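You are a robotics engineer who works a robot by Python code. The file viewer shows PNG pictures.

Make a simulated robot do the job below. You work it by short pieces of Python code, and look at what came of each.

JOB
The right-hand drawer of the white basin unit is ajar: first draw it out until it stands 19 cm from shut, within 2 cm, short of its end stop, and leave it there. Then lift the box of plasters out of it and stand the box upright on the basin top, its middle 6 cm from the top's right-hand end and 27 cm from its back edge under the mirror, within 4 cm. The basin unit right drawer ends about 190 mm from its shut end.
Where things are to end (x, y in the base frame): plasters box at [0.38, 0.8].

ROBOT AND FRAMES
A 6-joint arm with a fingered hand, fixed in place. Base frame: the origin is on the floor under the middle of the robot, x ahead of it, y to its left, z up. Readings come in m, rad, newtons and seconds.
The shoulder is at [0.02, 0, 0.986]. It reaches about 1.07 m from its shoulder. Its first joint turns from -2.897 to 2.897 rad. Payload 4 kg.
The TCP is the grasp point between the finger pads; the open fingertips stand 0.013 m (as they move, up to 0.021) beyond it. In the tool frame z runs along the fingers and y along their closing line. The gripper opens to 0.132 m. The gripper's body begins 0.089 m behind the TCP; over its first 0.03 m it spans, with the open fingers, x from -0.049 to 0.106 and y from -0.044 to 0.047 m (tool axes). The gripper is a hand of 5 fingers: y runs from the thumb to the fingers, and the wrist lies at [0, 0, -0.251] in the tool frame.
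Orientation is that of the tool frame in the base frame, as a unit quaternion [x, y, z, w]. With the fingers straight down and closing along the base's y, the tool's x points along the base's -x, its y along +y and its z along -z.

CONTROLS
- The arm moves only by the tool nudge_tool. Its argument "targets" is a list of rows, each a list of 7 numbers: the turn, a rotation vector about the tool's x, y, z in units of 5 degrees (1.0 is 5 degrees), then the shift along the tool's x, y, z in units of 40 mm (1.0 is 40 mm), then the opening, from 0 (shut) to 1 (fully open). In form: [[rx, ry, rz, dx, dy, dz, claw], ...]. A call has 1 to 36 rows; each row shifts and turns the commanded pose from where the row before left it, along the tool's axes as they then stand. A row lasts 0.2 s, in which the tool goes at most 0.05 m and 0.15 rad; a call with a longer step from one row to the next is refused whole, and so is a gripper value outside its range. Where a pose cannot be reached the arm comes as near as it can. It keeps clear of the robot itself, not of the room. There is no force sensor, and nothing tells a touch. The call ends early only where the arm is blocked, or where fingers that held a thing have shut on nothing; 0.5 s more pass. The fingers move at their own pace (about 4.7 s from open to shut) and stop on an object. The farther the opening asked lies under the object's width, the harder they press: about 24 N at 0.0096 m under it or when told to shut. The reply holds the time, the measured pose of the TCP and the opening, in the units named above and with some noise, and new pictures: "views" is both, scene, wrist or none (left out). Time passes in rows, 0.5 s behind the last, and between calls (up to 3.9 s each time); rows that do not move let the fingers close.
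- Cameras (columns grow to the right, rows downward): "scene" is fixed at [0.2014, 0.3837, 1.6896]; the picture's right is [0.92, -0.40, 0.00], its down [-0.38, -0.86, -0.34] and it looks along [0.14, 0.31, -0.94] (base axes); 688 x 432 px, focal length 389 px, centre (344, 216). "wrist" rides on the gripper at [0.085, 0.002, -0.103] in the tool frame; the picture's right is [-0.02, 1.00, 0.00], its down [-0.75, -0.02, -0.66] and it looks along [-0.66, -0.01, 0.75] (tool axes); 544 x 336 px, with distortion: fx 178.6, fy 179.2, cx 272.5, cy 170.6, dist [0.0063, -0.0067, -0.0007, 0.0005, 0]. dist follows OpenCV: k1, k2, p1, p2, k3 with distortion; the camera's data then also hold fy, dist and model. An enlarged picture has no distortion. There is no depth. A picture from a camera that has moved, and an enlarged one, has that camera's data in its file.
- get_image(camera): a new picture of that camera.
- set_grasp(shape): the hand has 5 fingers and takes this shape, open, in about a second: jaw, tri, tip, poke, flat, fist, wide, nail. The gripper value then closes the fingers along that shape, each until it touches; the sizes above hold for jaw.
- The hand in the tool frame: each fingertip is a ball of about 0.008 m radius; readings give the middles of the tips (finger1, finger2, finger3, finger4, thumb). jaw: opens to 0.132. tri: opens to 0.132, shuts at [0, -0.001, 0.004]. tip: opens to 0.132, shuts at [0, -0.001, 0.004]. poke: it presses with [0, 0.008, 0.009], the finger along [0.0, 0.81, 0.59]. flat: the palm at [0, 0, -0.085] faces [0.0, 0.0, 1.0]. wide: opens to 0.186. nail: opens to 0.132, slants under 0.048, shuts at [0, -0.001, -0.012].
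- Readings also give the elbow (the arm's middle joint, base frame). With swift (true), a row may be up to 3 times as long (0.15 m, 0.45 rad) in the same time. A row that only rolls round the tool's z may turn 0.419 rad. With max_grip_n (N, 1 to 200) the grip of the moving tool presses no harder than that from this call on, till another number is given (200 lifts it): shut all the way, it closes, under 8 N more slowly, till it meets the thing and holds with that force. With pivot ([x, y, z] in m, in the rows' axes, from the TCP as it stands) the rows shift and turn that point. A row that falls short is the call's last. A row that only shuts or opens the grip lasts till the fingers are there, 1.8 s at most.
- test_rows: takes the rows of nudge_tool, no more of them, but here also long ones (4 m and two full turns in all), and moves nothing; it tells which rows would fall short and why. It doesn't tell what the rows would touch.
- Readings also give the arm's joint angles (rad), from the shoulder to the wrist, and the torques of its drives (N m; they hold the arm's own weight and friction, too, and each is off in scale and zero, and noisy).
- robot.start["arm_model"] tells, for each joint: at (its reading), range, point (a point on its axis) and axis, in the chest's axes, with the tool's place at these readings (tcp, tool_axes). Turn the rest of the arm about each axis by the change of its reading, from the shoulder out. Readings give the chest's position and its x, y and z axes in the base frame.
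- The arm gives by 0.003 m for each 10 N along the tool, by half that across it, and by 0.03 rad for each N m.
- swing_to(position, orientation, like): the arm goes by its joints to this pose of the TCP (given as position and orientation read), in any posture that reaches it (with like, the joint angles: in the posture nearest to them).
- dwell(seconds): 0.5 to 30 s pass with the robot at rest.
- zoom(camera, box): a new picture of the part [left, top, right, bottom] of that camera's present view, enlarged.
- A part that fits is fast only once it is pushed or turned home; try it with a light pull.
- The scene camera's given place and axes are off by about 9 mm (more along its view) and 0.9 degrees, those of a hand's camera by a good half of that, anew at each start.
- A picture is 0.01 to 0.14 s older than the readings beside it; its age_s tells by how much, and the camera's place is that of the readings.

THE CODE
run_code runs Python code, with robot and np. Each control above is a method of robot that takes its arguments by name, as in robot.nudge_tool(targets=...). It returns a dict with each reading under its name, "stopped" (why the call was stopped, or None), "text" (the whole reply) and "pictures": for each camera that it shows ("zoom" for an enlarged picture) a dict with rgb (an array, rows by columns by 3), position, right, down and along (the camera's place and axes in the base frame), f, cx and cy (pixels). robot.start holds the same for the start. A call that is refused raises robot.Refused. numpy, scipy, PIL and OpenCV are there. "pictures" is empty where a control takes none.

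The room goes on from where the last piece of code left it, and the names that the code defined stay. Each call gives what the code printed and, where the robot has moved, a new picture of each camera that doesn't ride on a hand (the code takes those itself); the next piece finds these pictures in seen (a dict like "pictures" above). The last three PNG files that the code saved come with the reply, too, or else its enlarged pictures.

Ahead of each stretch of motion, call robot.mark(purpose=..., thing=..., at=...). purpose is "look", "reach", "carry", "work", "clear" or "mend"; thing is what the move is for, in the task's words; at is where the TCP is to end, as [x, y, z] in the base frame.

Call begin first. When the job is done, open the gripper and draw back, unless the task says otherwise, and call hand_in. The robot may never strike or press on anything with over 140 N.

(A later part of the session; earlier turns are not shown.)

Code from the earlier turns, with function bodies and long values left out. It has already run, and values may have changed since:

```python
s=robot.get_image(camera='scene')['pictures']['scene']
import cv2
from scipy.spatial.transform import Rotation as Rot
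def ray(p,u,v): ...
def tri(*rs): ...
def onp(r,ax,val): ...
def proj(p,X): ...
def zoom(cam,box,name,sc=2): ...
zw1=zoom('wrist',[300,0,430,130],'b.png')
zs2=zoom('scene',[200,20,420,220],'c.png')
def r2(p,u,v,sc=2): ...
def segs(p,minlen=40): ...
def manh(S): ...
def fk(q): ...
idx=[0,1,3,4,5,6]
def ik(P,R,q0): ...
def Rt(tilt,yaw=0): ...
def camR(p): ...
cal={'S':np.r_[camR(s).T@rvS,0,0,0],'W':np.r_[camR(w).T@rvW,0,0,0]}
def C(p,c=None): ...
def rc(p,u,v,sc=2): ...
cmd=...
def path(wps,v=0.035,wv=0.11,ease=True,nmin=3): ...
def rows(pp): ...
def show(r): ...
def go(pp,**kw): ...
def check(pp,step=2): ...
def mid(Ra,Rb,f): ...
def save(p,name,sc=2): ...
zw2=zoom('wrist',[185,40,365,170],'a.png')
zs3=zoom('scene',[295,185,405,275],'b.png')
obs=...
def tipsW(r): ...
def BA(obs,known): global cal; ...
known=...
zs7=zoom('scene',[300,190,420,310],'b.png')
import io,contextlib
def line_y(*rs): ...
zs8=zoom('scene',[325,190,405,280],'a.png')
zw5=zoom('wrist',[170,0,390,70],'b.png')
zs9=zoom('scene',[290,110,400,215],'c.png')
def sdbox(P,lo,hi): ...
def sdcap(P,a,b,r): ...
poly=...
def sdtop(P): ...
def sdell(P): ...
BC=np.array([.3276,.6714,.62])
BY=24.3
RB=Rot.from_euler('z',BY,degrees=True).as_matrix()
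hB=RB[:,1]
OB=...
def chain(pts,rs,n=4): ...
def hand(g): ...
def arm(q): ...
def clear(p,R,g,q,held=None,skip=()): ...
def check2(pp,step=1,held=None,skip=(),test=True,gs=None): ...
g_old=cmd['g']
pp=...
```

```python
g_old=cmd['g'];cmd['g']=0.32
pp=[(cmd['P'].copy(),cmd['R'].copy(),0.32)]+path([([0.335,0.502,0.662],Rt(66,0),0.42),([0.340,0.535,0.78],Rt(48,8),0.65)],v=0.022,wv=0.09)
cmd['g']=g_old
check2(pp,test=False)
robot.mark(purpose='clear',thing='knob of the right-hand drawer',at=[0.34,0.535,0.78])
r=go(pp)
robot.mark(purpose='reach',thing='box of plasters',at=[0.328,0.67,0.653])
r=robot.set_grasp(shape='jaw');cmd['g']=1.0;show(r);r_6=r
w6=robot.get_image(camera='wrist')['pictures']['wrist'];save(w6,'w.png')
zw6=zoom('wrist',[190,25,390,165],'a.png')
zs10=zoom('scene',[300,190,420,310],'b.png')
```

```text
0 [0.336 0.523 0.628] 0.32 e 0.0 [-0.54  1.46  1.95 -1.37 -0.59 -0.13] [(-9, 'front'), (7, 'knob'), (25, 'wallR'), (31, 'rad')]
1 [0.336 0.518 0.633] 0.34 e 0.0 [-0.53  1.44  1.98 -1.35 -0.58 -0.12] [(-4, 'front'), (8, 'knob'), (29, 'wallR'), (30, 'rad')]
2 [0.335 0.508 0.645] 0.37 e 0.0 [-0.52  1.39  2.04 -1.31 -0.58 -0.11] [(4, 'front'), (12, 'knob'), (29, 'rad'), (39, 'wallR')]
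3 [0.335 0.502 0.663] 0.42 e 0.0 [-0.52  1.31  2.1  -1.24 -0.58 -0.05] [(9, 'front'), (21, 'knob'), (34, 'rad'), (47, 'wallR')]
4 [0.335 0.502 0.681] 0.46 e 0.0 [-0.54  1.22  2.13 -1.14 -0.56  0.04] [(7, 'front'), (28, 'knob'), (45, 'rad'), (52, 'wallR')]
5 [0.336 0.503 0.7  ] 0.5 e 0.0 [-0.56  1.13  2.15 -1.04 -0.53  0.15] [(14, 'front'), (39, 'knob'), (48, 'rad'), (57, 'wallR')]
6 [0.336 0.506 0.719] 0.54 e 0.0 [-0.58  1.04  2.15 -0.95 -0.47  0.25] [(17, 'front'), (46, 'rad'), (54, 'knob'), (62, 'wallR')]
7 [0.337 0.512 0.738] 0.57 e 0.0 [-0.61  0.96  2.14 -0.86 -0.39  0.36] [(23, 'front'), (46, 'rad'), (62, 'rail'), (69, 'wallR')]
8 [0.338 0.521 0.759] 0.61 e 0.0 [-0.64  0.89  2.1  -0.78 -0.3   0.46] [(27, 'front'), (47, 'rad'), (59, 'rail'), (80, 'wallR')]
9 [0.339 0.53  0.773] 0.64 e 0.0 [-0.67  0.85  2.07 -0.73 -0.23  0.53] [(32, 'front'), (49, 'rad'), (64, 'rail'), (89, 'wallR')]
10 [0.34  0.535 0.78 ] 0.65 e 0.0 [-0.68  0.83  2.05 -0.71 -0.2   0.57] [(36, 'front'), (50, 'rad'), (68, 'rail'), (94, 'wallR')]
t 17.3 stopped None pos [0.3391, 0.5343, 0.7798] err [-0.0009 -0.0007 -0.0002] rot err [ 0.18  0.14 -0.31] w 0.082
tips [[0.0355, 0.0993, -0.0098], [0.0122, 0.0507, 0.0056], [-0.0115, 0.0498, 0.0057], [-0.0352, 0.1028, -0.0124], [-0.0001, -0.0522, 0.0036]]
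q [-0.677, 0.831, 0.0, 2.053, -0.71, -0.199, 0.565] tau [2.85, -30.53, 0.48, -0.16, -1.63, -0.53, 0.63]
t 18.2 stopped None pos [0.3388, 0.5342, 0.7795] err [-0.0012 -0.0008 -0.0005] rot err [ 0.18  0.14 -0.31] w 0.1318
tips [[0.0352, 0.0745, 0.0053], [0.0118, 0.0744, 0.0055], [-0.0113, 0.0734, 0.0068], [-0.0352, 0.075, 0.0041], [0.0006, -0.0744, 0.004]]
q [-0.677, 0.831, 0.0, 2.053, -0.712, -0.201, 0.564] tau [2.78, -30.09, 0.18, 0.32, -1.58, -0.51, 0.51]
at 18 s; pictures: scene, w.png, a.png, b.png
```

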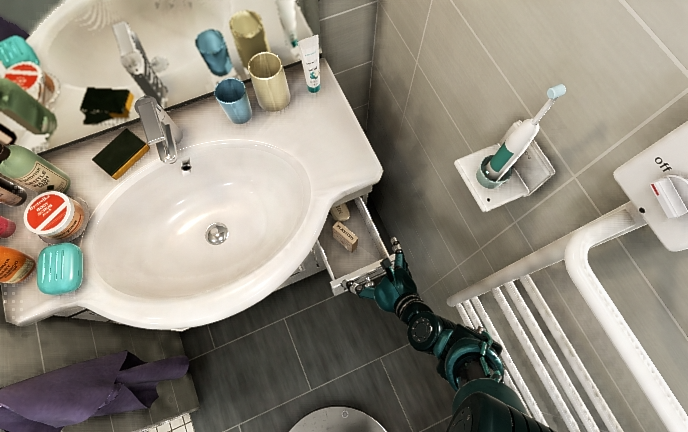

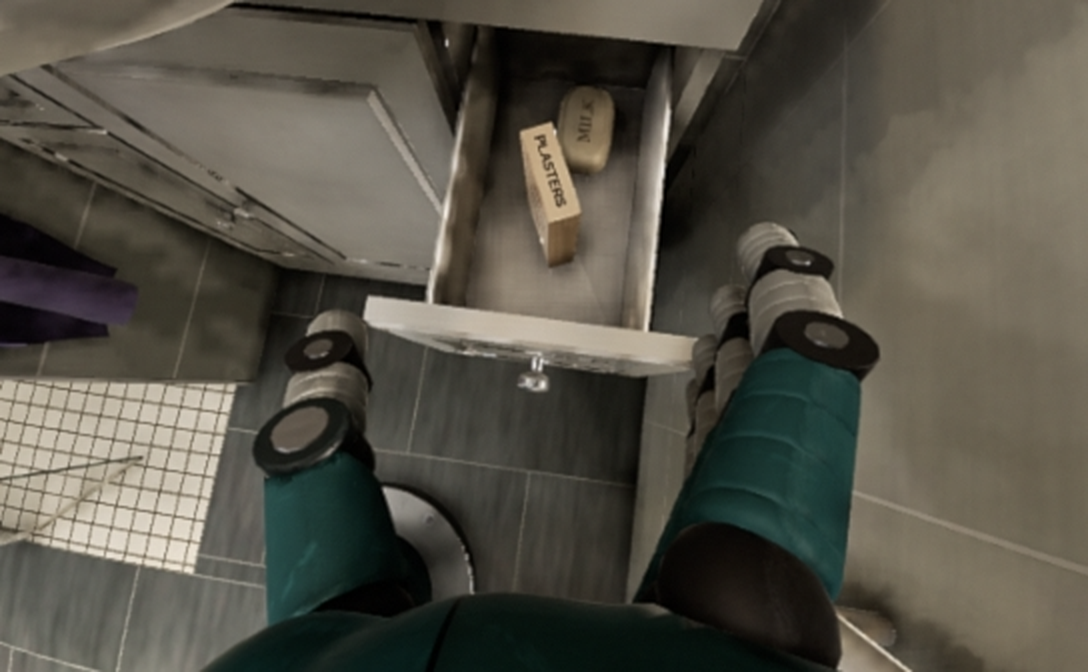

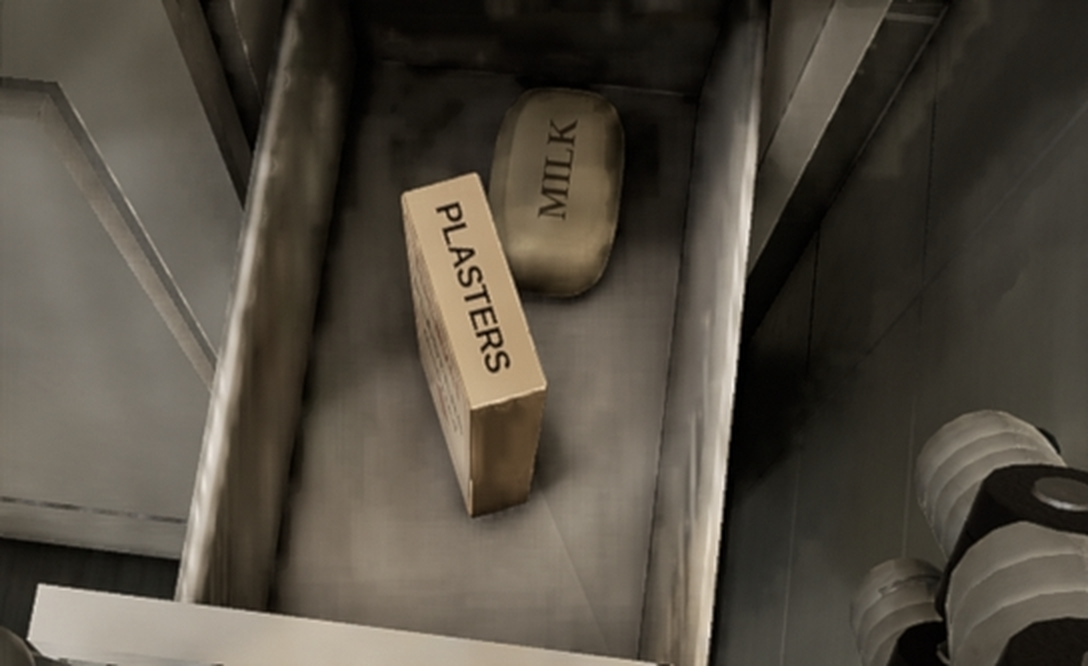

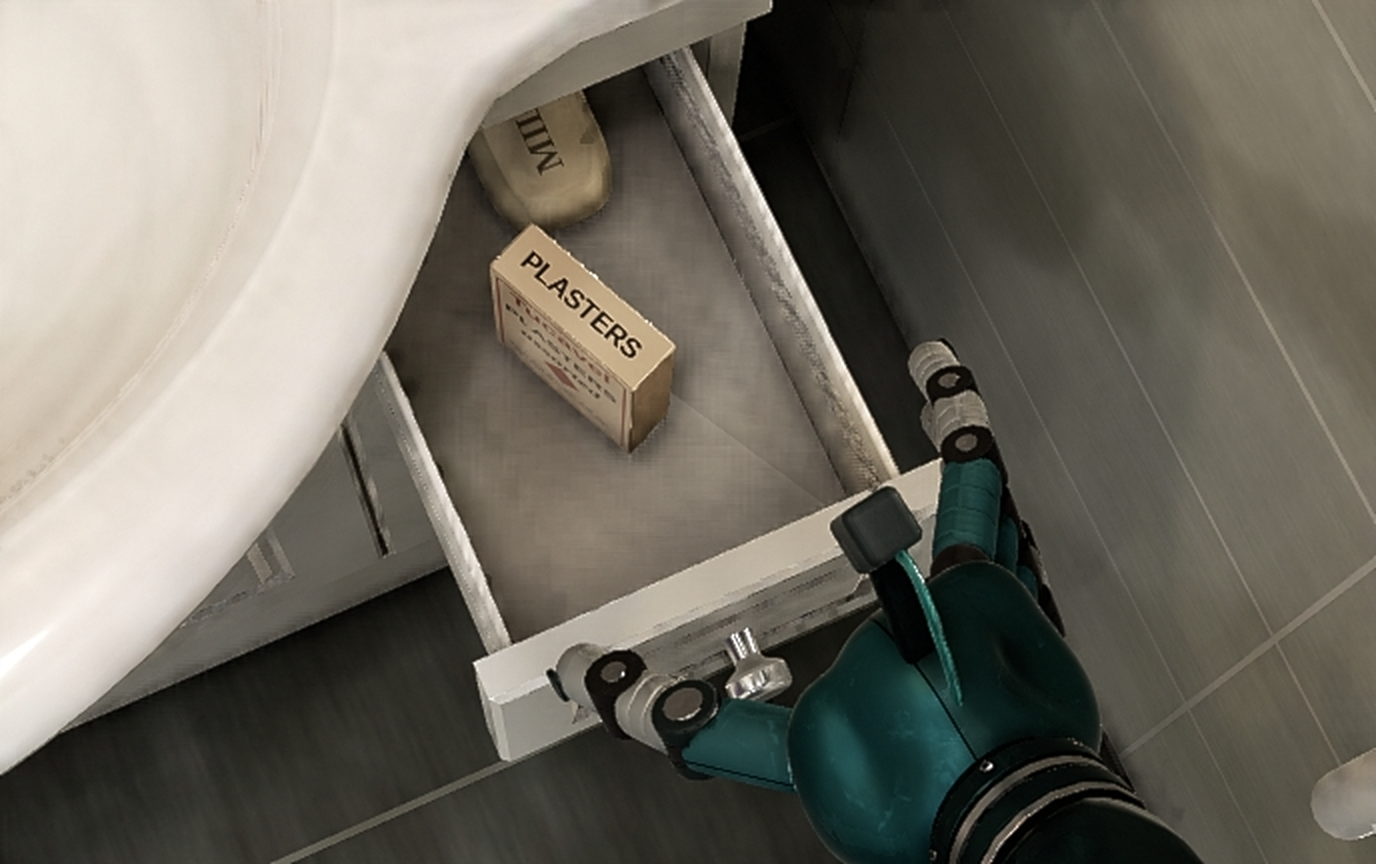

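```python
obs['Bfl']+=[(zw6,402,195),(zs8,376,352),(zw5,331,105)]
obs['Bfr']+=[(zw6,476,173),(zs8,431,296),(zw5,431,86)]
obs['Bnr']=[(zs7,676,346),(zs8,624,461),(zw6,547,387)]
obs['Bnl']=[(zs7,634,391),(zs8,567,519),(zw6,470,409)]
obs['Bnl_b']=[(zs8,561,603),(zw6,472,517)]
obs['Bnr_b']=[(zs8,613,546),(zw6,529,501)]
obs['apron'].append((w6,737,50));obs['ftil2'].append((zw6,38,584));obs['tile4'].append((w6,528,470));obs['tile3'].append((w6,408,454))
with contextlib.redirect_stdout(io.StringIO()): Xs=BA(obs,known)
print(cal);print({k:v for k,v in Xs.items() if k[0]=='B' or k in('ftil2','apron','doorbl')})
print('R outer top',line_y(rc(zs3,885,312),rc(zs7,896,475),rc(zw2,775,275),rc(zw1,500,398),rc(zw5,801,146),rc(zw6,720,560)))
print('R inner bot',onp(rc(zw6,650,560),2,.57),onp(rc(zs8,852,662),2,.57))
print('L outer top',line_y(rc(zs7,489,652),rc(zw2,271,280),rc(zw5,141,156),rc(zw6,195,490)))
B=np.array([Xs[k] for k in ('Bfl','Bfr','Bnr','Bnl')]);BC=B.mean(0)-[0,0,.05];print(BC)
RG=Rt(24,21);PG=np.r_[BC[:2],BC[2]+.05-.018]+hB*-.002+RG[:,1]*.001;print(PG)
PP=PG-RG[:,2]*0.03+[0,0,0.006]
pp=path([([0.340,0.615,0.745],Rt(31,17),0.6),(PP,RG,0.34)],v=0.013,wv=0.04)
pp=[(p,R,0.34) for p,R,g in pp]
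gs=[max(0.34,min(1,1-0.0426*(i))) for i in range(len(pp))]
check2(pp,gs=gs)
```

```text
{'S': array([-0.0107, -0.0027, -0.0009, -0.001 , -0.0062, -0.0095]), 'W': array([ 0.0059,  0.0025, -0.0092,  0.0042, -0.0038, -0.0014])}
{'apron': array([0.4358, 0.7386, 0.7123]), 'doorbl': array([0.2354, 0.7331, 0.1139]), 'ftil2': array([0.2345, 0.5564, 0.7083]), 'Bfl': array([0.3019, 0.7011, 0.669 ]), 'Bfr': array([0.3236, 0.7107, 0.6693]), 'Bnr': array([0.3542, 0.6422, 0.6717]), 'Bnl': array([0.3323, 0.6331, 0.6705]), 'Bnl_b': array([0.3326, 0.634 , 0.57  ]), 'Bnr_b': array([0.3552, 0.6444, 0.5685])}
R outer top (array([0.4142, 0.6513]), array([-0.0003, -0.0013, -0.0002,  0.0007, -0.0002,  0.0012]))
R inner bot [0.4079 0.6253 0.57  ] [0.4069 0.5803 0.57  ]
L outer top (array([0.2446, 0.6472]), array([-0.0009,  0.0004, -0.0008,  0.0011]))
[0.328  0.6718 0.6202]
[0.3298 0.6703 0.6522]
0 [0.34  0.538 0.78 ] 0.34 e 0.0 [-0.69  0.83  2.04 -0.69 -0.18  0.58] [(35, 'front'), (50, 'rad'), (69, 'rail'), (92, 'wallR')]
1 [0.34  0.545 0.779] 0.34 e 0.0 [-0.71  0.83  2.01 -0.67 -0.15  0.61] [(34, 'front'), (51, 'rad'), (73, 'rail'), (91, 'wallR')]
2 [0.34  0.555 0.777] 0.34 e 0.0 [-0.73  0.83  1.97 -0.63 -0.1   0.64] [(32, 'front'), (53, 'rad'), (79, 'rail'), (88, 'wallR')]
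3 [0.34  0.564 0.774] 0.34 e 0.0 [-0.76  0.83  1.92 -0.6  -0.05  0.67] [(30, 'front'), (55, 'rad'), (84, 'rail'), (86, 'wallR')]
4 [0.34  0.573 0.77 ] 0.34 e 0.0 [-0.78  0.84  1.88 -0.57 -0.    0.69] [(28, 'front'), (57, 'rad'), (83, 'wallR'), (85, 'shelf')]
5 [0.34  0.582 0.766] 0.34 e 0.0 [-0.81  0.85  1.83 -0.54  0.05  0.71] [(28, 'front'), (58, 'rad'), (74, 'shelf'), (80, 'wallR')]
6 [0.34  0.591 0.761] 0.34 e 0.0 [-0.83  0.86  1.79 -0.52  0.1   0.73] [(29, 'front'), (62, 'rad'), (66, 'shelf'), (70, 'top')]
7 [0.34  0.599 0.756] 0.34 e 0.0 [-0.85  0.88  1.74 -0.49  0.14  0.75] [(32, 'front'), (60, 'shelf'), (60, 'top'), (67, 'rad')]
8 [0.34  0.608 0.75 ] 0.34 e 0.0 [-0.86  0.9   1.7  -0.47  0.19  0.76] [(37, 'front'), (50, 'top'), (57, 'shelf'), (66, 'bowl')]
9 [0.34  0.616 0.745] 0.34 e 0.0 [-0.88  0.91  1.66 -0.46  0.23  0.77] [(41, 'front'), (41, 'top'), (56, 'shelf'), (57, 'bowl')]
10 [0.34  0.623 0.738] 0.34 e 0.0 [-0.9   0.93  1.62 -0.44  0.26  0.77] [(30, 'top'), (46, 'front'), (49, 'bowl'), (57, 'wallR')]
11 [0.339 0.631 0.73 ] 0.34 e 0.0 [-0.91  0.96  1.58 -0.42  0.29  0.78] [(19, 'top'), (41, 'bowl'), (49, 'box'), (50, 'front')]
12 [0.338 0.638 0.72 ] 0.34 e 0.0 [-0.93  0.98  1.54 -0.41  0.31  0.78] [(9, 'top'), (34, 'bowl'), (39, 'box'), (42, 'wallR')]
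13 [0.337 0.645 0.709] 0.34 e 0.0 [-0.94  1.01  1.5  -0.4   0.33  0.78] [(0, 'top'), (28, 'bowl'), (28, 'box'), (35, 'wallR')]
14 [0.336 0.652 0.698] 0.34 e 0.0 [-0.95  1.04  1.46 -0.38  0.36  0.79] [(-9, 'top'), (18, 'box'), (23, 'bowl'), (27, 'wallR')]
15 [0.335 0.657 0.69 ] 0.34 e 0.0 [-0.96  1.06  1.44 -0.37  0.37  0.79] [(-6, 'top'), (13, 'box'), (20, 'bowl'), (22, 'wallR')]
16 [0.334 0.659 0.686] 0.34 e 0.0 [-0.97  1.07  1.42 -0.37  0.38  0.79] [(-2, 'top'), (11, 'box'), (19, 'bowl'), (19, 'wallR')]
every row is in reach
fingertips at the last pose, as now bent (base frame): [[0.392, 0.716, 0.694], [0.398, 0.696, 0.685], [0.405, 0.676, 0.674], [0.414, 0.656, 0.666], [0.264, 0.633, 0.681]]
at 18 s; pictures: scene
```

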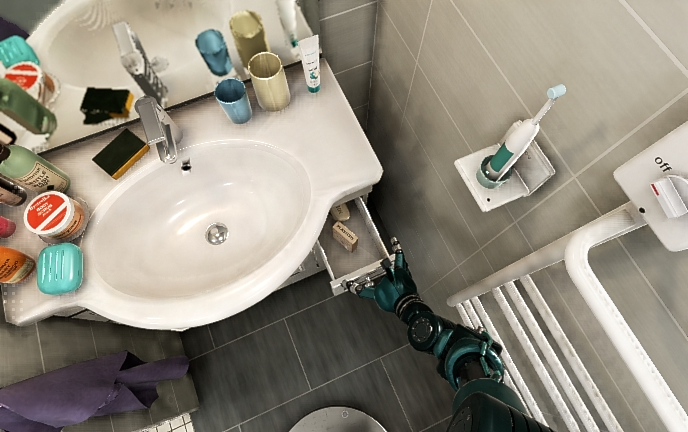

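```python
RG=Rt(26,21);PG=np.r_[BC[:2],BC[2]+.05-.018]+hB*-.002+RG[:,1]*.0005
RP=Rt(34,21);PP=PG-hB*0.022+[0,0,0.032]
pp=path([([0.342,0.61,0.74],Rt(38,17),0.6),(PP,RP,0.34)],v=0.0105,wv=0.04)
pp=[(p,R,0.33) for p,R,g in pp]
gs=[max(0.33,min(1,1-0.0426*(i))) for i in range(len(pp))]
check2(pp,gs=gs,step=2)
sv=dict(cmd);cmd['P'],cmd['R'],cmd['g']=pp[-1]
pp2=path([(PG,RG,0.31)],v=0.012,wv=0.04);print('in');check2(pp2,test=False)
cmd['P'],cmd['R'],cmd['g']=PG,RG,0.18
bx=np.array([[x,y,z] for x in(-.012,.012) for y in np.linspace(-.0375,.0375,5) for z in np.linspace(-.05,.05,9)])@RB.T+BC;held=(bx-PG)@RG
pp3=path([([0.338,0.632,0.69],Rt(29,21),.18),([0.348,0.615,0.78],Rt(29,16),.18),([0.36,0.625,0.93],Rt(26,8),.18),([0.37,0.70,1.0],Rt(26,3),.18),([0.38,0.798,0.99],Rt(26,0),.18)],v=0.02);print('out');check2(pp3,test=False,held=held,skip=('box',))
cmd.update(sv)
```

```text
0 [0.34  0.539 0.779] 0.33 e 0.0 [-0.69  0.83  2.04 -0.7  -0.19  0.57] [(34, 'front'), (49, 'rad'), (69, 'rail'), (91, 'wallR')]
2 [0.341 0.556 0.773] 0.33 e 0.0 [-0.72  0.85  1.96 -0.66 -0.12  0.62] [(28, 'front'), (48, 'rad'), (75, 'rail'), (84, 'wallR')]
4 [0.342 0.575 0.764] 0.33 e 0.0 [-0.76  0.87  1.88 -0.62 -0.04  0.65] [(22, 'front'), (47, 'rad'), (76, 'wallR'), (82, 'rail')]
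6 [0.342 0.592 0.754] 0.33 e 0.0 [-0.79  0.9   1.8  -0.59  0.03  0.68] [(26, 'front'), (46, 'rad'), (66, 'wallR'), (73, 'shelf')]
8 [0.342 0.608 0.742] 0.33 e 0.0 [-0.82  0.93  1.72 -0.57  0.09  0.7 ] [(32, 'front'), (50, 'rad'), (56, 'wallR'), (62, 'shelf')]
10 [0.342 0.622 0.728] 0.33 e 0.0 [-0.84  0.97  1.66 -0.55  0.14  0.71] [(37, 'front'), (44, 'wallR'), (49, 'top'), (51, 'box')]
12 [0.341 0.634 0.712] 0.33 e 0.0 [-0.86  1.01  1.6  -0.54  0.16  0.71] [(31, 'wallR'), (33, 'box'), (34, 'top'), (37, 'front')]
14 [0.339 0.645 0.694] 0.33 e 0.0 [-0.88  1.05  1.54 -0.52  0.19  0.72] [(17, 'box'), (18, 'wallR'), (21, 'top'), (31, 'front')]
16 [0.338 0.65  0.684] 0.33 e 0.0 [-0.89  1.08  1.51 -0.52  0.2   0.72] [(10, 'box'), (11, 'wallR'), (17, 'top'), (22, 'front')]
every row is in reach
fingertips at the last pose, as now bent (base frame): [[0.396, 0.706, 0.699], [0.402, 0.688, 0.686], [0.408, 0.669, 0.671], [0.417, 0.651, 0.659], [0.268, 0.625, 0.68]]
in
0 [0.338 0.652 0.682] 0.33 e 0.0 [-0.89  1.08  1.5  -0.51  0.21  0.72] [(10, 'box'), (10, 'wallR'), (15, 'top'), (21, 'front')]
1 [0.336 0.655 0.676] 0.32 e 0.0 [-0.91  1.09  1.49 -0.48  0.23  0.74] [(8, 'wallR'), (9, 'box'), (13, 'top'), (19, 'front')]
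2 [0.334 0.66  0.668] 0.32 e 0.0 [-0.93  1.1   1.46 -0.45  0.26  0.75] [(6, 'wallR'), (8, 'box'), (14, 'top'), (18, 'front')]
3 [0.332 0.665 0.66 ] 0.32 e 0.0 [-0.95  1.12  1.42 -0.42  0.29  0.77] [(5, 'wallR'), (8, 'box'), (18, 'front'), (20, 'top')]
4 [0.33  0.668 0.655] 0.31 e 0.0 [-0.97  1.13  1.4  -0.4   0.31  0.78] [(4, 'wallR'), (7, 'box'), (20, 'apron'), (20, 'front')]
5 [0.329 0.67  0.652] 0.31 e 0.0 [-0.97  1.14  1.39 -0.39  0.32  0.78] [(3, 'wallR'), (7, 'box'), (17, 'apron'), (21, 'front')]
out
0 [0.33  0.664 0.656] 0.18 e 0.0 [-0.96  1.12  1.41 -0.4   0.31  0.77] [(9, 'wallR'), (18, 'front'), (23, 'apron'), (25, 'top')]
1 [0.333 0.652 0.665] 0.18 e 0.0 [-0.94  1.09  1.46 -0.41  0.29  0.75] [(12, 'wallR'), (16, 'front'), (18, 'top'), (33, 'bowl')]
2 [0.336 0.638 0.679] 0.18 e 0.0 [-0.92  1.06  1.52 -0.43  0.26  0.73] [(17, 'wallR'), (18, 'top'), (25, 'front'), (40, 'bowl')]
3 [0.339 0.63  0.695] 0.18 e 0.0 [-0.9   1.02  1.56 -0.45  0.26  0.72] [(22, 'top'), (26, 'wallR'), (29, 'front'), (45, 'bowl')]
4 [0.341 0.625 0.713] 0.18 e 0.0 [-0.89  0.99  1.58 -0.45  0.26  0.73] [(29, 'top'), (32, 'front'), (40, 'wallR'), (49, 'bowl')]
5 [0.343 0.62  0.733] 0.18 e 0.0 [-0.88  0.95  1.61 -0.45  0.27  0.74] [(28, 'front'), (34, 'top'), (39, 'wallR'), (53, 'bowl')]
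6 [0.345 0.617 0.753] 0.18 e 0.0 [-0.88  0.91  1.62 -0.45  0.28  0.77] [(26, 'front'), (38, 'top'), (41, 'wallR'), (49, 'shelf')]
7 [0.347 0.615 0.774] 0.18 e 0.0 [-0.88  0.87  1.63 -0.44  0.31  0.8 ] [(26, 'front'), (45, 'top'), (50, 'shelf'), (52, 'wallR')]
8 [0.349 0.615 0.794] 0.18 e 0.0 [-0.89  0.83  1.63 -0.43  0.34  0.84] [(26, 'front'), (43, 'top'), (54, 'shelf'), (67, 'wallR')]
9 [0.351 0.616 0.814] 0.18 e 0.0 [-0.89  0.8   1.62 -0.42  0.37  0.87] [(34, 'front'), (37, 'top'), (58, 'shelf'), (67, 'bowl')]
10 [0.352 0.616 0.835] 0.18 e 0.0 [-0.9   0.77  1.61 -0.41  0.41  0.9 ] [(37, 'top'), (50, 'front'), (62, 'shelf'), (65, 'bowl')]
11 [0.354 0.617 0.856] 0.18 e 0.0 [-0.9   0.74  1.6  -0.4   0.45  0.94] [(36, 'top'), (60, 'shelf'), (65, 'bowl'), (70, 'front')]
12 [0.355 0.619 0.877] 0.18 e 0.0 [-0.91  0.72  1.57 -0.4   0.49  0.97] [(35, 'top'), (61, 'shelf'), (65, 'bowl'), (77, 'apron')]
13 [0.357 0.621 0.897] 0.18 e 0.0 [-0.91  0.7   1.55 -0.39  0.54  1.  ] [(36, 'top'), (61, 'shelf'), (66, 'bowl'), (75, 'apron')]
14 [0.358 0.623 0.915] 0.18 e 0.0 [-0.91  0.68  1.52 -0.39  0.58  1.03] [(34, 'top'), (62, 'shelf'), (66, 'bowl'), (74, 'apron')]
15 [0.36  0.625 0.932] 0.18 e 0.0 [-0.92  0.66  1.5  -0.39  0.61  1.07] [(32, 'top'), (62, 'shelf'), (66, 'bowl'), (72, 'apron')]
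16 [0.362 0.632 0.949] 0.18 e 0.0 [-0.92  0.66  1.45 -0.39  0.66  1.1 ] [(25, 'top'), (62, 'shelf'), (65, 'apron'), (65, 'bowl')]
17 [0.364 0.646 0.967] 0.18 e 0.0 [-0.94  0.67  1.38 -0.4   0.71  1.15] [(12, 'top'), (57, 'apron'), (60, 'bowl'), (62, 'shelf')]
18 [0.366 0.663 0.983] 0.18 e 0.0 [-0.95  0.69  1.3  -0.4   0.76  1.2 ] [(16, 'top'), (54, 'apron'), (57, 'bowl'), (62, 'shelf')]
19 [0.368 0.681 0.995] 0.18 e 0.0 [-0.96  0.72  1.2  -0.41  0.82  1.25] [(28, 'top'), (54, 'bowl'), (56, 'apron'), (61, 'shelf')]
20 [0.37  0.699 1.   ] 0.18 e 0.0 [-0.98  0.75  1.11 -0.42  0.86  1.3 ] [(33, 'top'), (51, 'bowl'), (58, 'apron'), (61, 'shelf')]
21 [0.372 0.716 1.   ] 0.18 e 0.0 [-0.99  0.8   1.03 -0.42  0.89  1.33] [(33, 'top'), (49, 'bowl'), (58, 'apron'), (61, 'shelf')]
22 [0.374 0.735 0.999] 0.18 e 0.0 [-1.    0.85  0.92 -0.43  0.94  1.38] [(32, 'top'), (48, 'bowl'), (57, 'apron'), (64, 'shelf')]
23 [0.376 0.755 0.998] 0.18 e 0.0 [-1.01  0.92  0.79 -0.46  1.    1.43] [(31, 'top'), (47, 'bowl'), (56, 'apron'), (71, 'shelf')]
24 [0.378 0.776 0.995] 0.18 e 0.0 [-1.02  1.02  0.58 -0.53  1.09  1.54] [(28, 'top'), (48, 'bowl'), (53, 'apron'), (72, 'shelf')]
25 [0.379 0.791 0.992] 0.18 e 0.0041 [-1.02  1.11  0.39 -0.62  1.17  1.65] [(25, 'top'), (50, 'apron'), (50, 'bowl'), (68, 'shelf')]
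26 [0.38  0.798 0.99 ] 0.18 e 0.0075 [-1.03  1.12  0.38 -0.59  1.17  1.63] [(23, 'top'), (48, 'apron'), (51, 'bowl'), (72, 'shelf')]
at 18 s; pictures: scene
```

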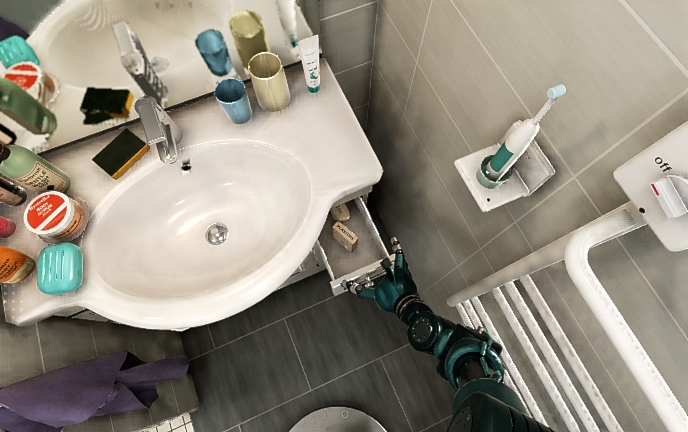

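```python
for zz in (.965,1.01,1.03):
    for yw in (-10,-22):
        q,e=ik(np.array([.38,.798,zz]),Rt(28,yw),cmd['q']);print(zz,yw,q[idx].round(2),round(e,4))
RG=Rt(28,20.5);PG=np.r_[BC[:2],.6525]+hB*-.002+RG[:,1]*.0005
robot.mark(purpose='reach',thing='box of plasters',at=PG.tolist())
r=go(pp);r_7=r
w7=robot.get_image(camera='wrist')['pictures']['wrist'];save(w7,'w.png')
zw7=zoom('wrist',[180,85,380,235],'a.png')
zs11=zoom('scene',[300,170,430,300],'b.png')
```

```text
0.965 -10 [-1.08  1.    0.71 -0.25  0.94  1.5 ] 0.0
0.965 -22 [-1.14  0.97  0.77 -0.04  0.91  1.56] 0.0
1.01 -10 [-1.07  1.02  0.55 -0.33  1.09  1.57] 0.0
1.01 -22 [-1.14  0.97  0.64 -0.05  1.04  1.57] 0.0
1.03 -10 [-1.06  1.09  0.34 -0.46  1.22  1.71] 0.0002
1.03 -22 [-1.13  0.99  0.56 -0.05  1.1   1.57] 0.0
t 22.0 stopped None pos [0.3373, 0.6488, 0.6846] err [-0.001  -0.0013  0.0004] rot err [0.01 0.1  0.15] w 0.0436
tips [[0.0345, 0.0292, 0.0048], [0.0121, 0.0299, 0.005], [-0.0118, 0.0295, 0.0047], [-0.0346, 0.0306, 0.0053], [-0.0004, -0.0326, 0.0032]]
q [-0.888, 1.075, 0.0, 1.517, -0.52, 0.197, 0.716] tau [2.32, -36.23, 0.03, -1.58, -1.02, -0.52, 0.63]
at 22 s; pictures: scene, w.png, a.png, b.png
```

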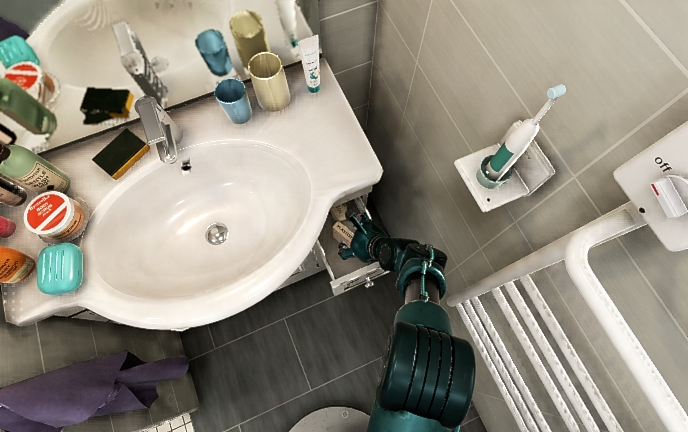

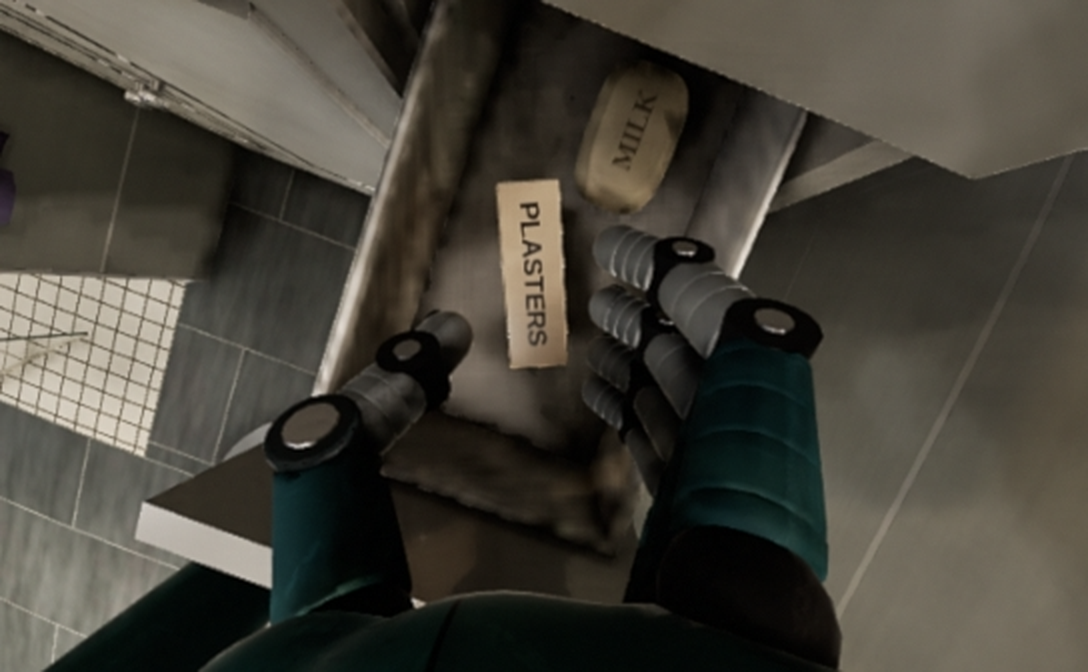

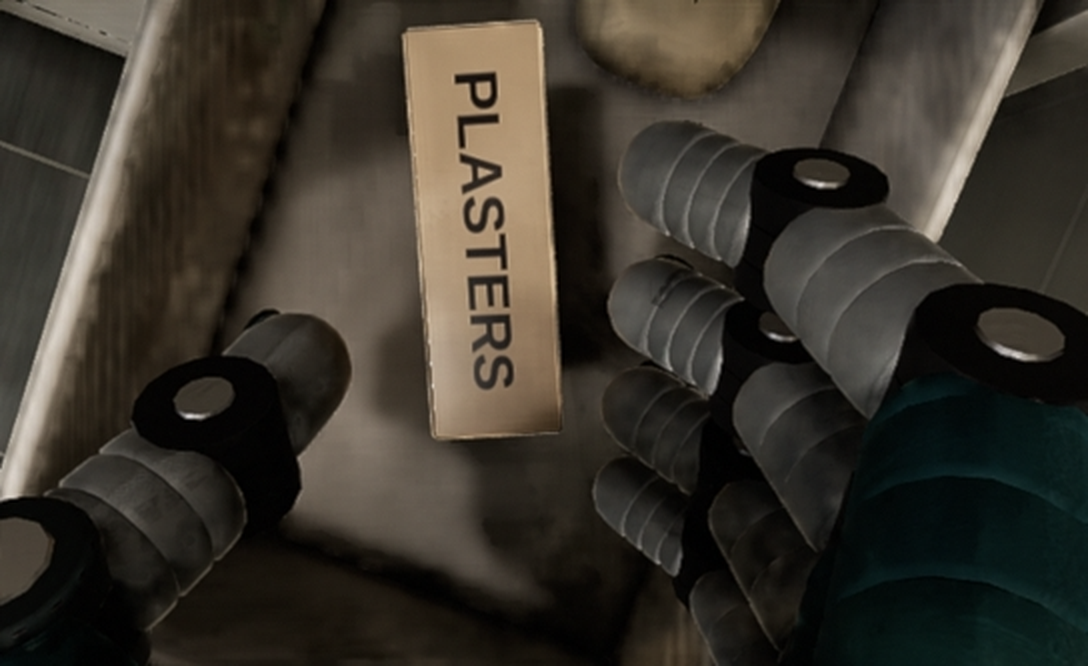

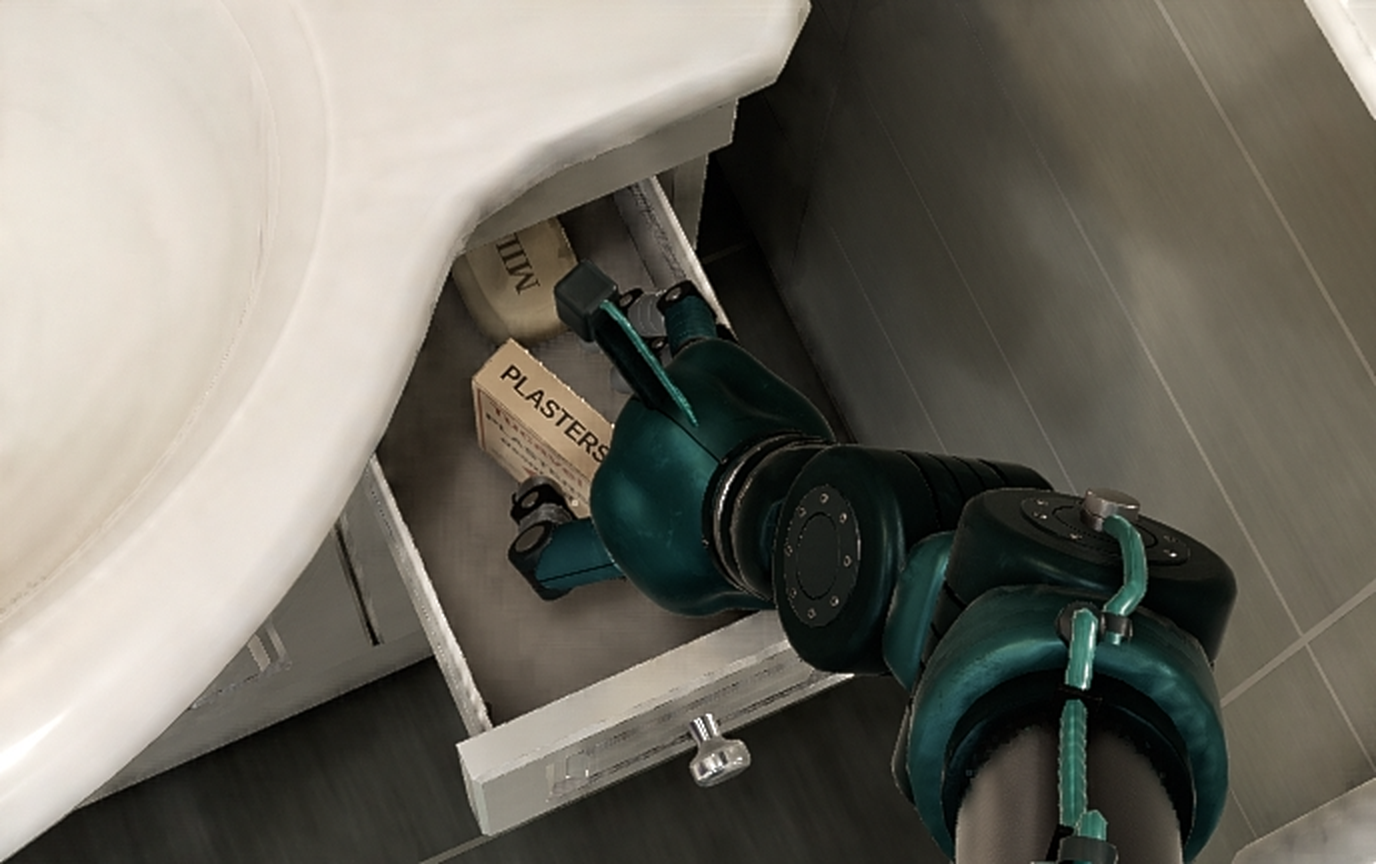

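```python
for k,p in zip(('Bfl','Bfr','Bnr','Bnl'),((402,28),(541,20),(563,433),(432,440))): obs[k].append((zw7,*p))
obs['apron'].append((w7,971,180));obs['ftil2'].append((w7,143,502))
with contextlib.redirect_stdout(io.StringIO()): Xs=BA(obs,known)
B=np.array([Xs[k] for k in ('Bfl','Bfr','Bnr','Bnl')]);print(B,B.mean(0),Xs['Bnl_b'],Xs['Bnr_b'])
assert np.linalg.norm(B.mean(0)-BC-[0,0,.05])<0.004
pp=path([(PG,RG,0.28)],v=0.012,wv=0.04);pp+=[(PG,RG,0.0)]
r=go(pp,max_grip_n=12);r_8=r
w8=robot.get_image(camera='wrist')['pictures']['wrist'];save(w8,'w.png')
zw8=zoom('wrist',[180,85,380,255],'a.png')
zs12=zoom('scene',[300,170,430,300],'b.png')
```

```text
[[0.3011 0.7017 0.6682]
 [0.3231 0.7117 0.6682]
 [0.3541 0.6433 0.6676]
 [0.3315 0.6333 0.6685]] [0.3274 0.6725 0.6681] [0.3324 0.6344 0.5668] [0.3552 0.6448 0.5654]
t 25.1 stopped None pos [0.3281, 0.6682, 0.6515] err [-0.0012 -0.0019 -0.001 ] rot err [ 0.06  0.2  -0.39] w 0.0222
tips [[0.0349, 0.017, 0.0052], [0.0121, 0.0173, 0.0045], [-0.012, 0.0174, 0.005], [-0.0355, 0.0172, 0.005], [-0.0005, -0.0213, 0.0031]]
q [-0.96, 1.134, 0.0, 1.414, -0.414, 0.279, 0.787] tau [3.29, -37.4, 0.25, -2.53, -0.87, -0.41, 0.61]
at 25 s; pictures: scene, w.png, a.png, b.png
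```

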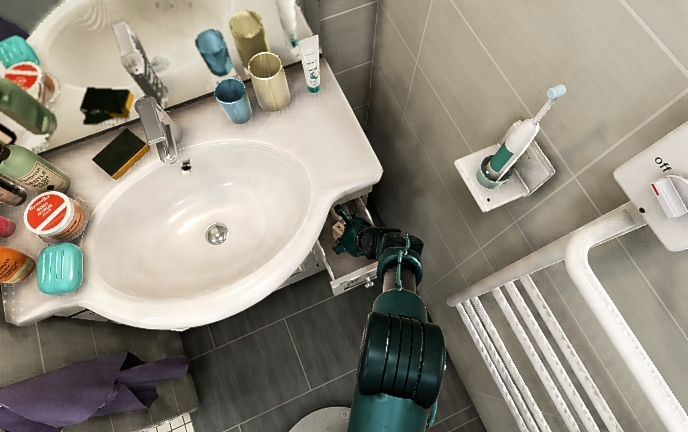

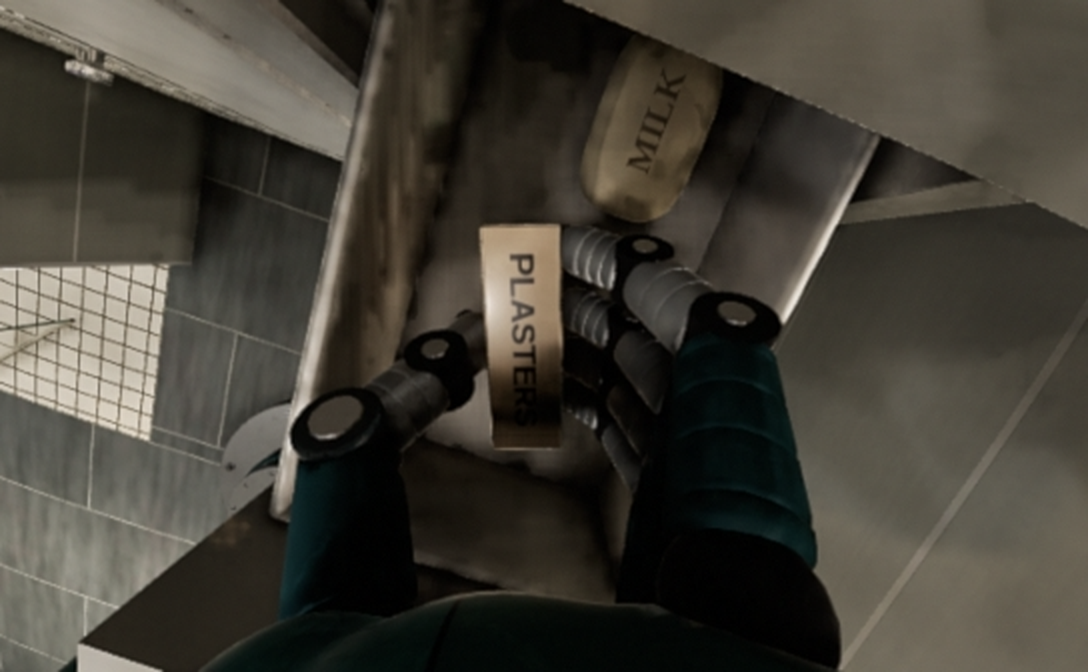

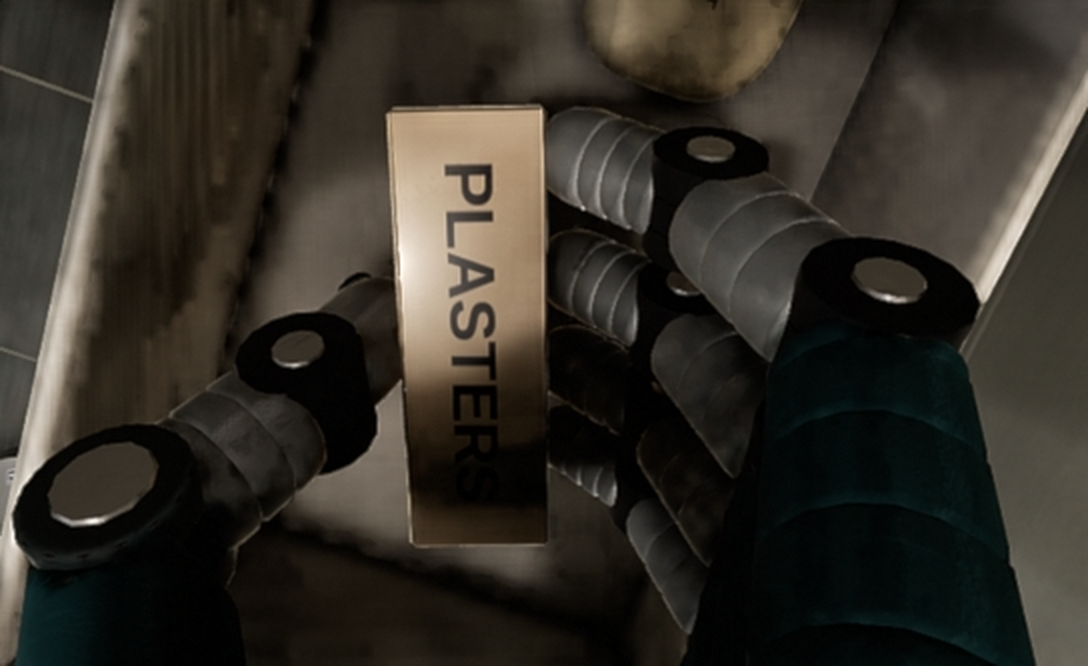

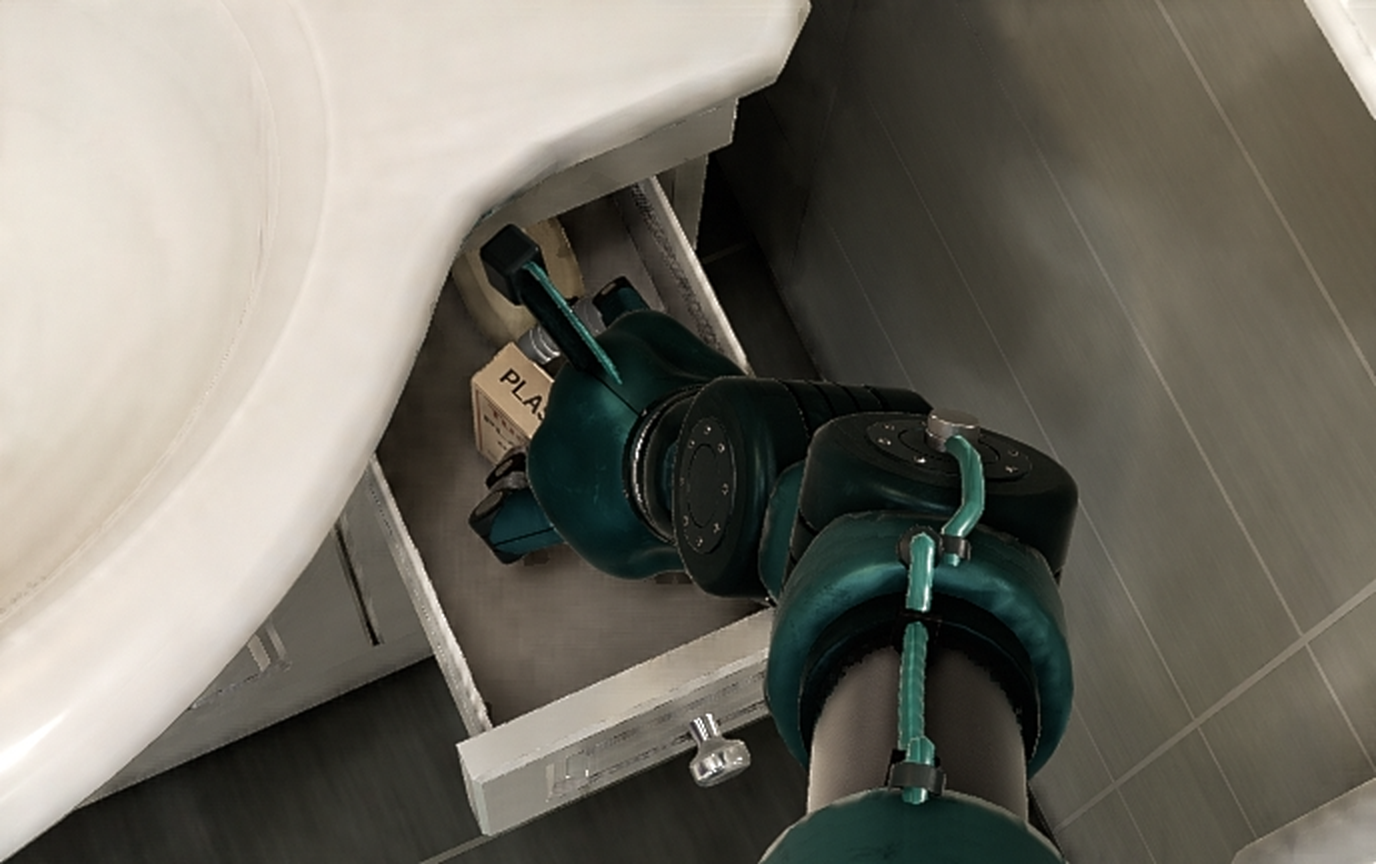

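```python
Pm=np.array(r_8['position']);Rm=Rot.from_quat(r_8['orientation']).as_matrix()
Bt=np.array([onp(rc(zw8,*p),2,.668) for p in ((387,107),(545,105),(548,545),(411,545))]);print(Bt,Bt.mean(0),np.linalg.norm(Bt-np.roll(Bt,1,0),axis=1))
d=Bt[0]+Bt[1]-Bt[2]-Bt[3];by=np.degrees(np.arctan2(-d[0],d[1]));print(by)
Rb=Rot.from_euler('z',by,degrees=True).as_matrix();Cb=Bt.mean(0)-[0,0,.0505]
print('tips in box frame',(tipsW(r_8)-Cb)@Rb)
bx=np.array([[x,y,z] for x in(-.012,.012) for y in np.linspace(-.0375,.0375,5) for z in np.linspace(-.0505,.0505,9)])@Rb.T+Cb;held=(bx-Pm)@Rm
cb_tool=(Cb-Pm)@Rm;Rb_tool=Rm.T@Rb
RF=Rt(28,-15);PF=np.array([.38,.80,0.9325])-RF@cb_tool;print(PF)
pp3=path([([0.336,0.637,0.686],Rt(30,20),0),([0.347,0.617,0.78],Rt(29,14),0),([0.357,0.618,0.94],Rt(28,2),0),([0.366,0.68,1.012],Rt(28,-7),0),([PF[0],PF[1],1.0],RF,0)],v=0.026)
check2(pp3,held=held,skip=('box',),gs=[.16]*len(pp3))
```

```text
[[0.3013 0.7001 0.668 ]
 [0.3245 0.7088 0.668 ]
 [0.3513 0.6381 0.668 ]
 [0.3281 0.6296 0.668 ]] [0.3263 0.6691 0.668 ] [0.0755 0.0247 0.0756 0.0247]
20.780701025893386
tips in box frame [[ 0.0188  0.0315  0.0458]
 [ 0.0188  0.0111  0.0357]
 [ 0.0187 -0.01    0.0239]
 [ 0.0182 -0.0307  0.0128]
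 [-0.0199 -0.0003  0.0311]]
[0.3809 0.7983 0.9665]
0 [0.331 0.663 0.658] 0.0 e 0.0 [-0.95  1.12  1.44 -0.42  0.27  0.77] [(10, 'wallR'), (14, 'front'), (23, 'top'), (29, 'apron')]
1 [0.333 0.648 0.67 ] 0.0 e 0.0 [-0.93  1.08  1.5  -0.44  0.24  0.75] [(15, 'wallR'), (16, 'front'), (17, 'top'), (37, 'bowl')]
2 [0.337 0.635 0.69 ] 0.0 e 0.0 [-0.9   1.03  1.56 -0.45  0.23  0.73] [(20, 'top'), (24, 'wallR'), (28, 'front'), (43, 'bowl')]
3 [0.34  0.627 0.714] 0.0 e 0.0 [-0.89  0.98  1.59 -0.45  0.23  0.75] [(28, 'top'), (34, 'front'), (42, 'wallR'), (48, 'bowl')]
4 [0.343 0.621 0.739] 0.0 e 0.0 [-0.89  0.93  1.62 -0.44  0.25  0.78] [(28, 'front'), (33, 'top'), (42, 'wallR'), (54, 'bowl')]
5 [0.346 0.618 0.766] 0.0 e 0.0 [-0.89  0.88  1.64 -0.42  0.28  0.82] [(25, 'front'), (40, 'top'), (48, 'wallR'), (54, 'shelf')]
6 [0.348 0.617 0.792] 0.0 e 0.0 [-0.9   0.83  1.64 -0.41  0.31  0.87] [(24, 'front'), (43, 'top'), (60, 'shelf'), (66, 'wallR')]
7 [0.35  0.617 0.819] 0.0 e 0.0 [-0.9   0.79  1.64 -0.39  0.35  0.91] [(35, 'front'), (37, 'top'), (65, 'bowl'), (66, 'shelf')]
8 [0.351 0.617 0.846] 0.0 e 0.0 [-0.91  0.75  1.63 -0.38  0.39  0.96] [(37, 'top'), (57, 'front'), (64, 'bowl'), (68, 'shelf')]
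9 [0.353 0.617 0.873] 0.0 e 0.0 [-0.91  0.71  1.62 -0.38  0.43  1.  ] [(38, 'top'), (66, 'bowl'), (69, 'shelf'), (81, 'apron')]
10 [0.354 0.617 0.899] 0.0 e 0.0 [-0.92  0.67  1.61 -0.37  0.47  1.05] [(41, 'top'), (67, 'bowl'), (72, 'shelf'), (81, 'apron')]
11 [0.356 0.618 0.923] 0.0 e 0.0 [-0.92  0.64  1.59 -0.36  0.5   1.1 ] [(41, 'top'), (69, 'bowl'), (74, 'shelf'), (78, 'rail')]
12 [0.358 0.619 0.946] 0.0 e 0.0 [-0.93  0.61  1.57 -0.35  0.54  1.15] [(40, 'top'), (69, 'rail'), (71, 'bowl'), (77, 'shelf')]
13 [0.36  0.63  0.972] 0.0 e 0.0 [-0.94  0.6   1.51 -0.33  0.6   1.21] [(30, 'top'), (68, 'rail'), (69, 'bowl'), (75, 'apron')]
14 [0.362 0.649 0.996] 0.0 e 0.0 [-0.97  0.61  1.42 -0.31  0.66  1.28] [(28, 'top'), (66, 'bowl'), (71, 'apron'), (77, 'rail')]
15 [0.365 0.671 1.01 ] 0.0 e 0.0 [-0.99  0.64  1.32 -0.29  0.72  1.34] [(41, 'top'), (64, 'bowl'), (71, 'apron'), (85, 'shelf')]
16 [0.368 0.692 1.012] 0.0 e 0.0 [-1.02  0.68  1.24 -0.26  0.76  1.38] [(42, 'top'), (61, 'bowl'), (68, 'apron'), (86, 'shelf')]
17 [0.371 0.715 1.012] 0.0 e 0.0 [-1.04  0.73  1.14 -0.24  0.8   1.42] [(42, 'top'), (59, 'bowl'), (67, 'apron'), (87, 'shelf')]
18 [0.374 0.741 1.01 ] 0.0 e 0.0 [-1.06  0.79  1.02 -0.22  0.85  1.46] [(40, 'top'), (58, 'bowl'), (65, 'apron'), (90, 'shelf')]
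19 [0.377 0.768 1.006] 0.0 e 0.0 [-1.08  0.87  0.87 -0.2   0.92  1.5 ] [(37, 'top'), (55, 'bowl'), (62, 'apron'), (99, 'shelf')]
20 [0.38  0.788 1.002] 0.0 e 0.0 [-1.09  0.95  0.72 -0.19  0.99  1.53] [(33, 'top'), (51, 'bowl'), (58, 'apron'), (109, 'shelf')]
21 [0.381 0.798 1.   ] 0.0 e 0.0 [-1.1   0.99  0.64 -0.19  1.03  1.55] [(30, 'top'), (49, 'bowl'), (55, 'apron'), (101, 'cups')]
every row is in reach
fingertips at the last pose, as now bent (base frame): [[0.407, 0.826, 1.011], [0.401, 0.806, 1.0], [0.396, 0.786, 0.989], [0.391, 0.766, 0.978], [0.362, 0.805, 0.996]]
at 25 s; pictures: scene
```

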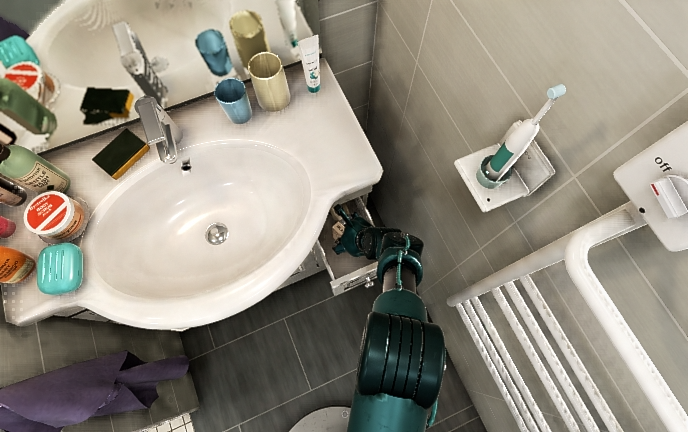

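```python
robot.mark(purpose='carry',thing='box of plasters',at=PF.tolist())
r=go(pp3);r_9=r
w9=robot.get_image(camera='wrist')['pictures']['wrist'];save(w9,'w.png')
zw9=zoom('wrist',[180,85,380,255],'a.png')
zs13=zoom('scene',[290,70,430,210],'b.png')
```

```text
t 30.0 stopped None pos [0.3821, 0.7996, 0.9976] err [ 0.0012  0.0013 -0.0024] rot err [-0.38  0.3  -0.1 ] w 0.0223
tips [[0.0349, 0.017, 0.0052], [0.0124, 0.0184, 0.0053], [-0.012, 0.0174, 0.005], [-0.0355, 0.0172, 0.0046], [-0.0005, -0.0213, 0.0031]]
q [-1.1, 1.004, 0.0, 0.611, -0.199, 1.047, 1.56] tau [3.08, -40.01, -0.28, -5.44, -0.07, -0.68, 0.59]
at 30 s; pictures: scene, w.png, a.png, b.png
```

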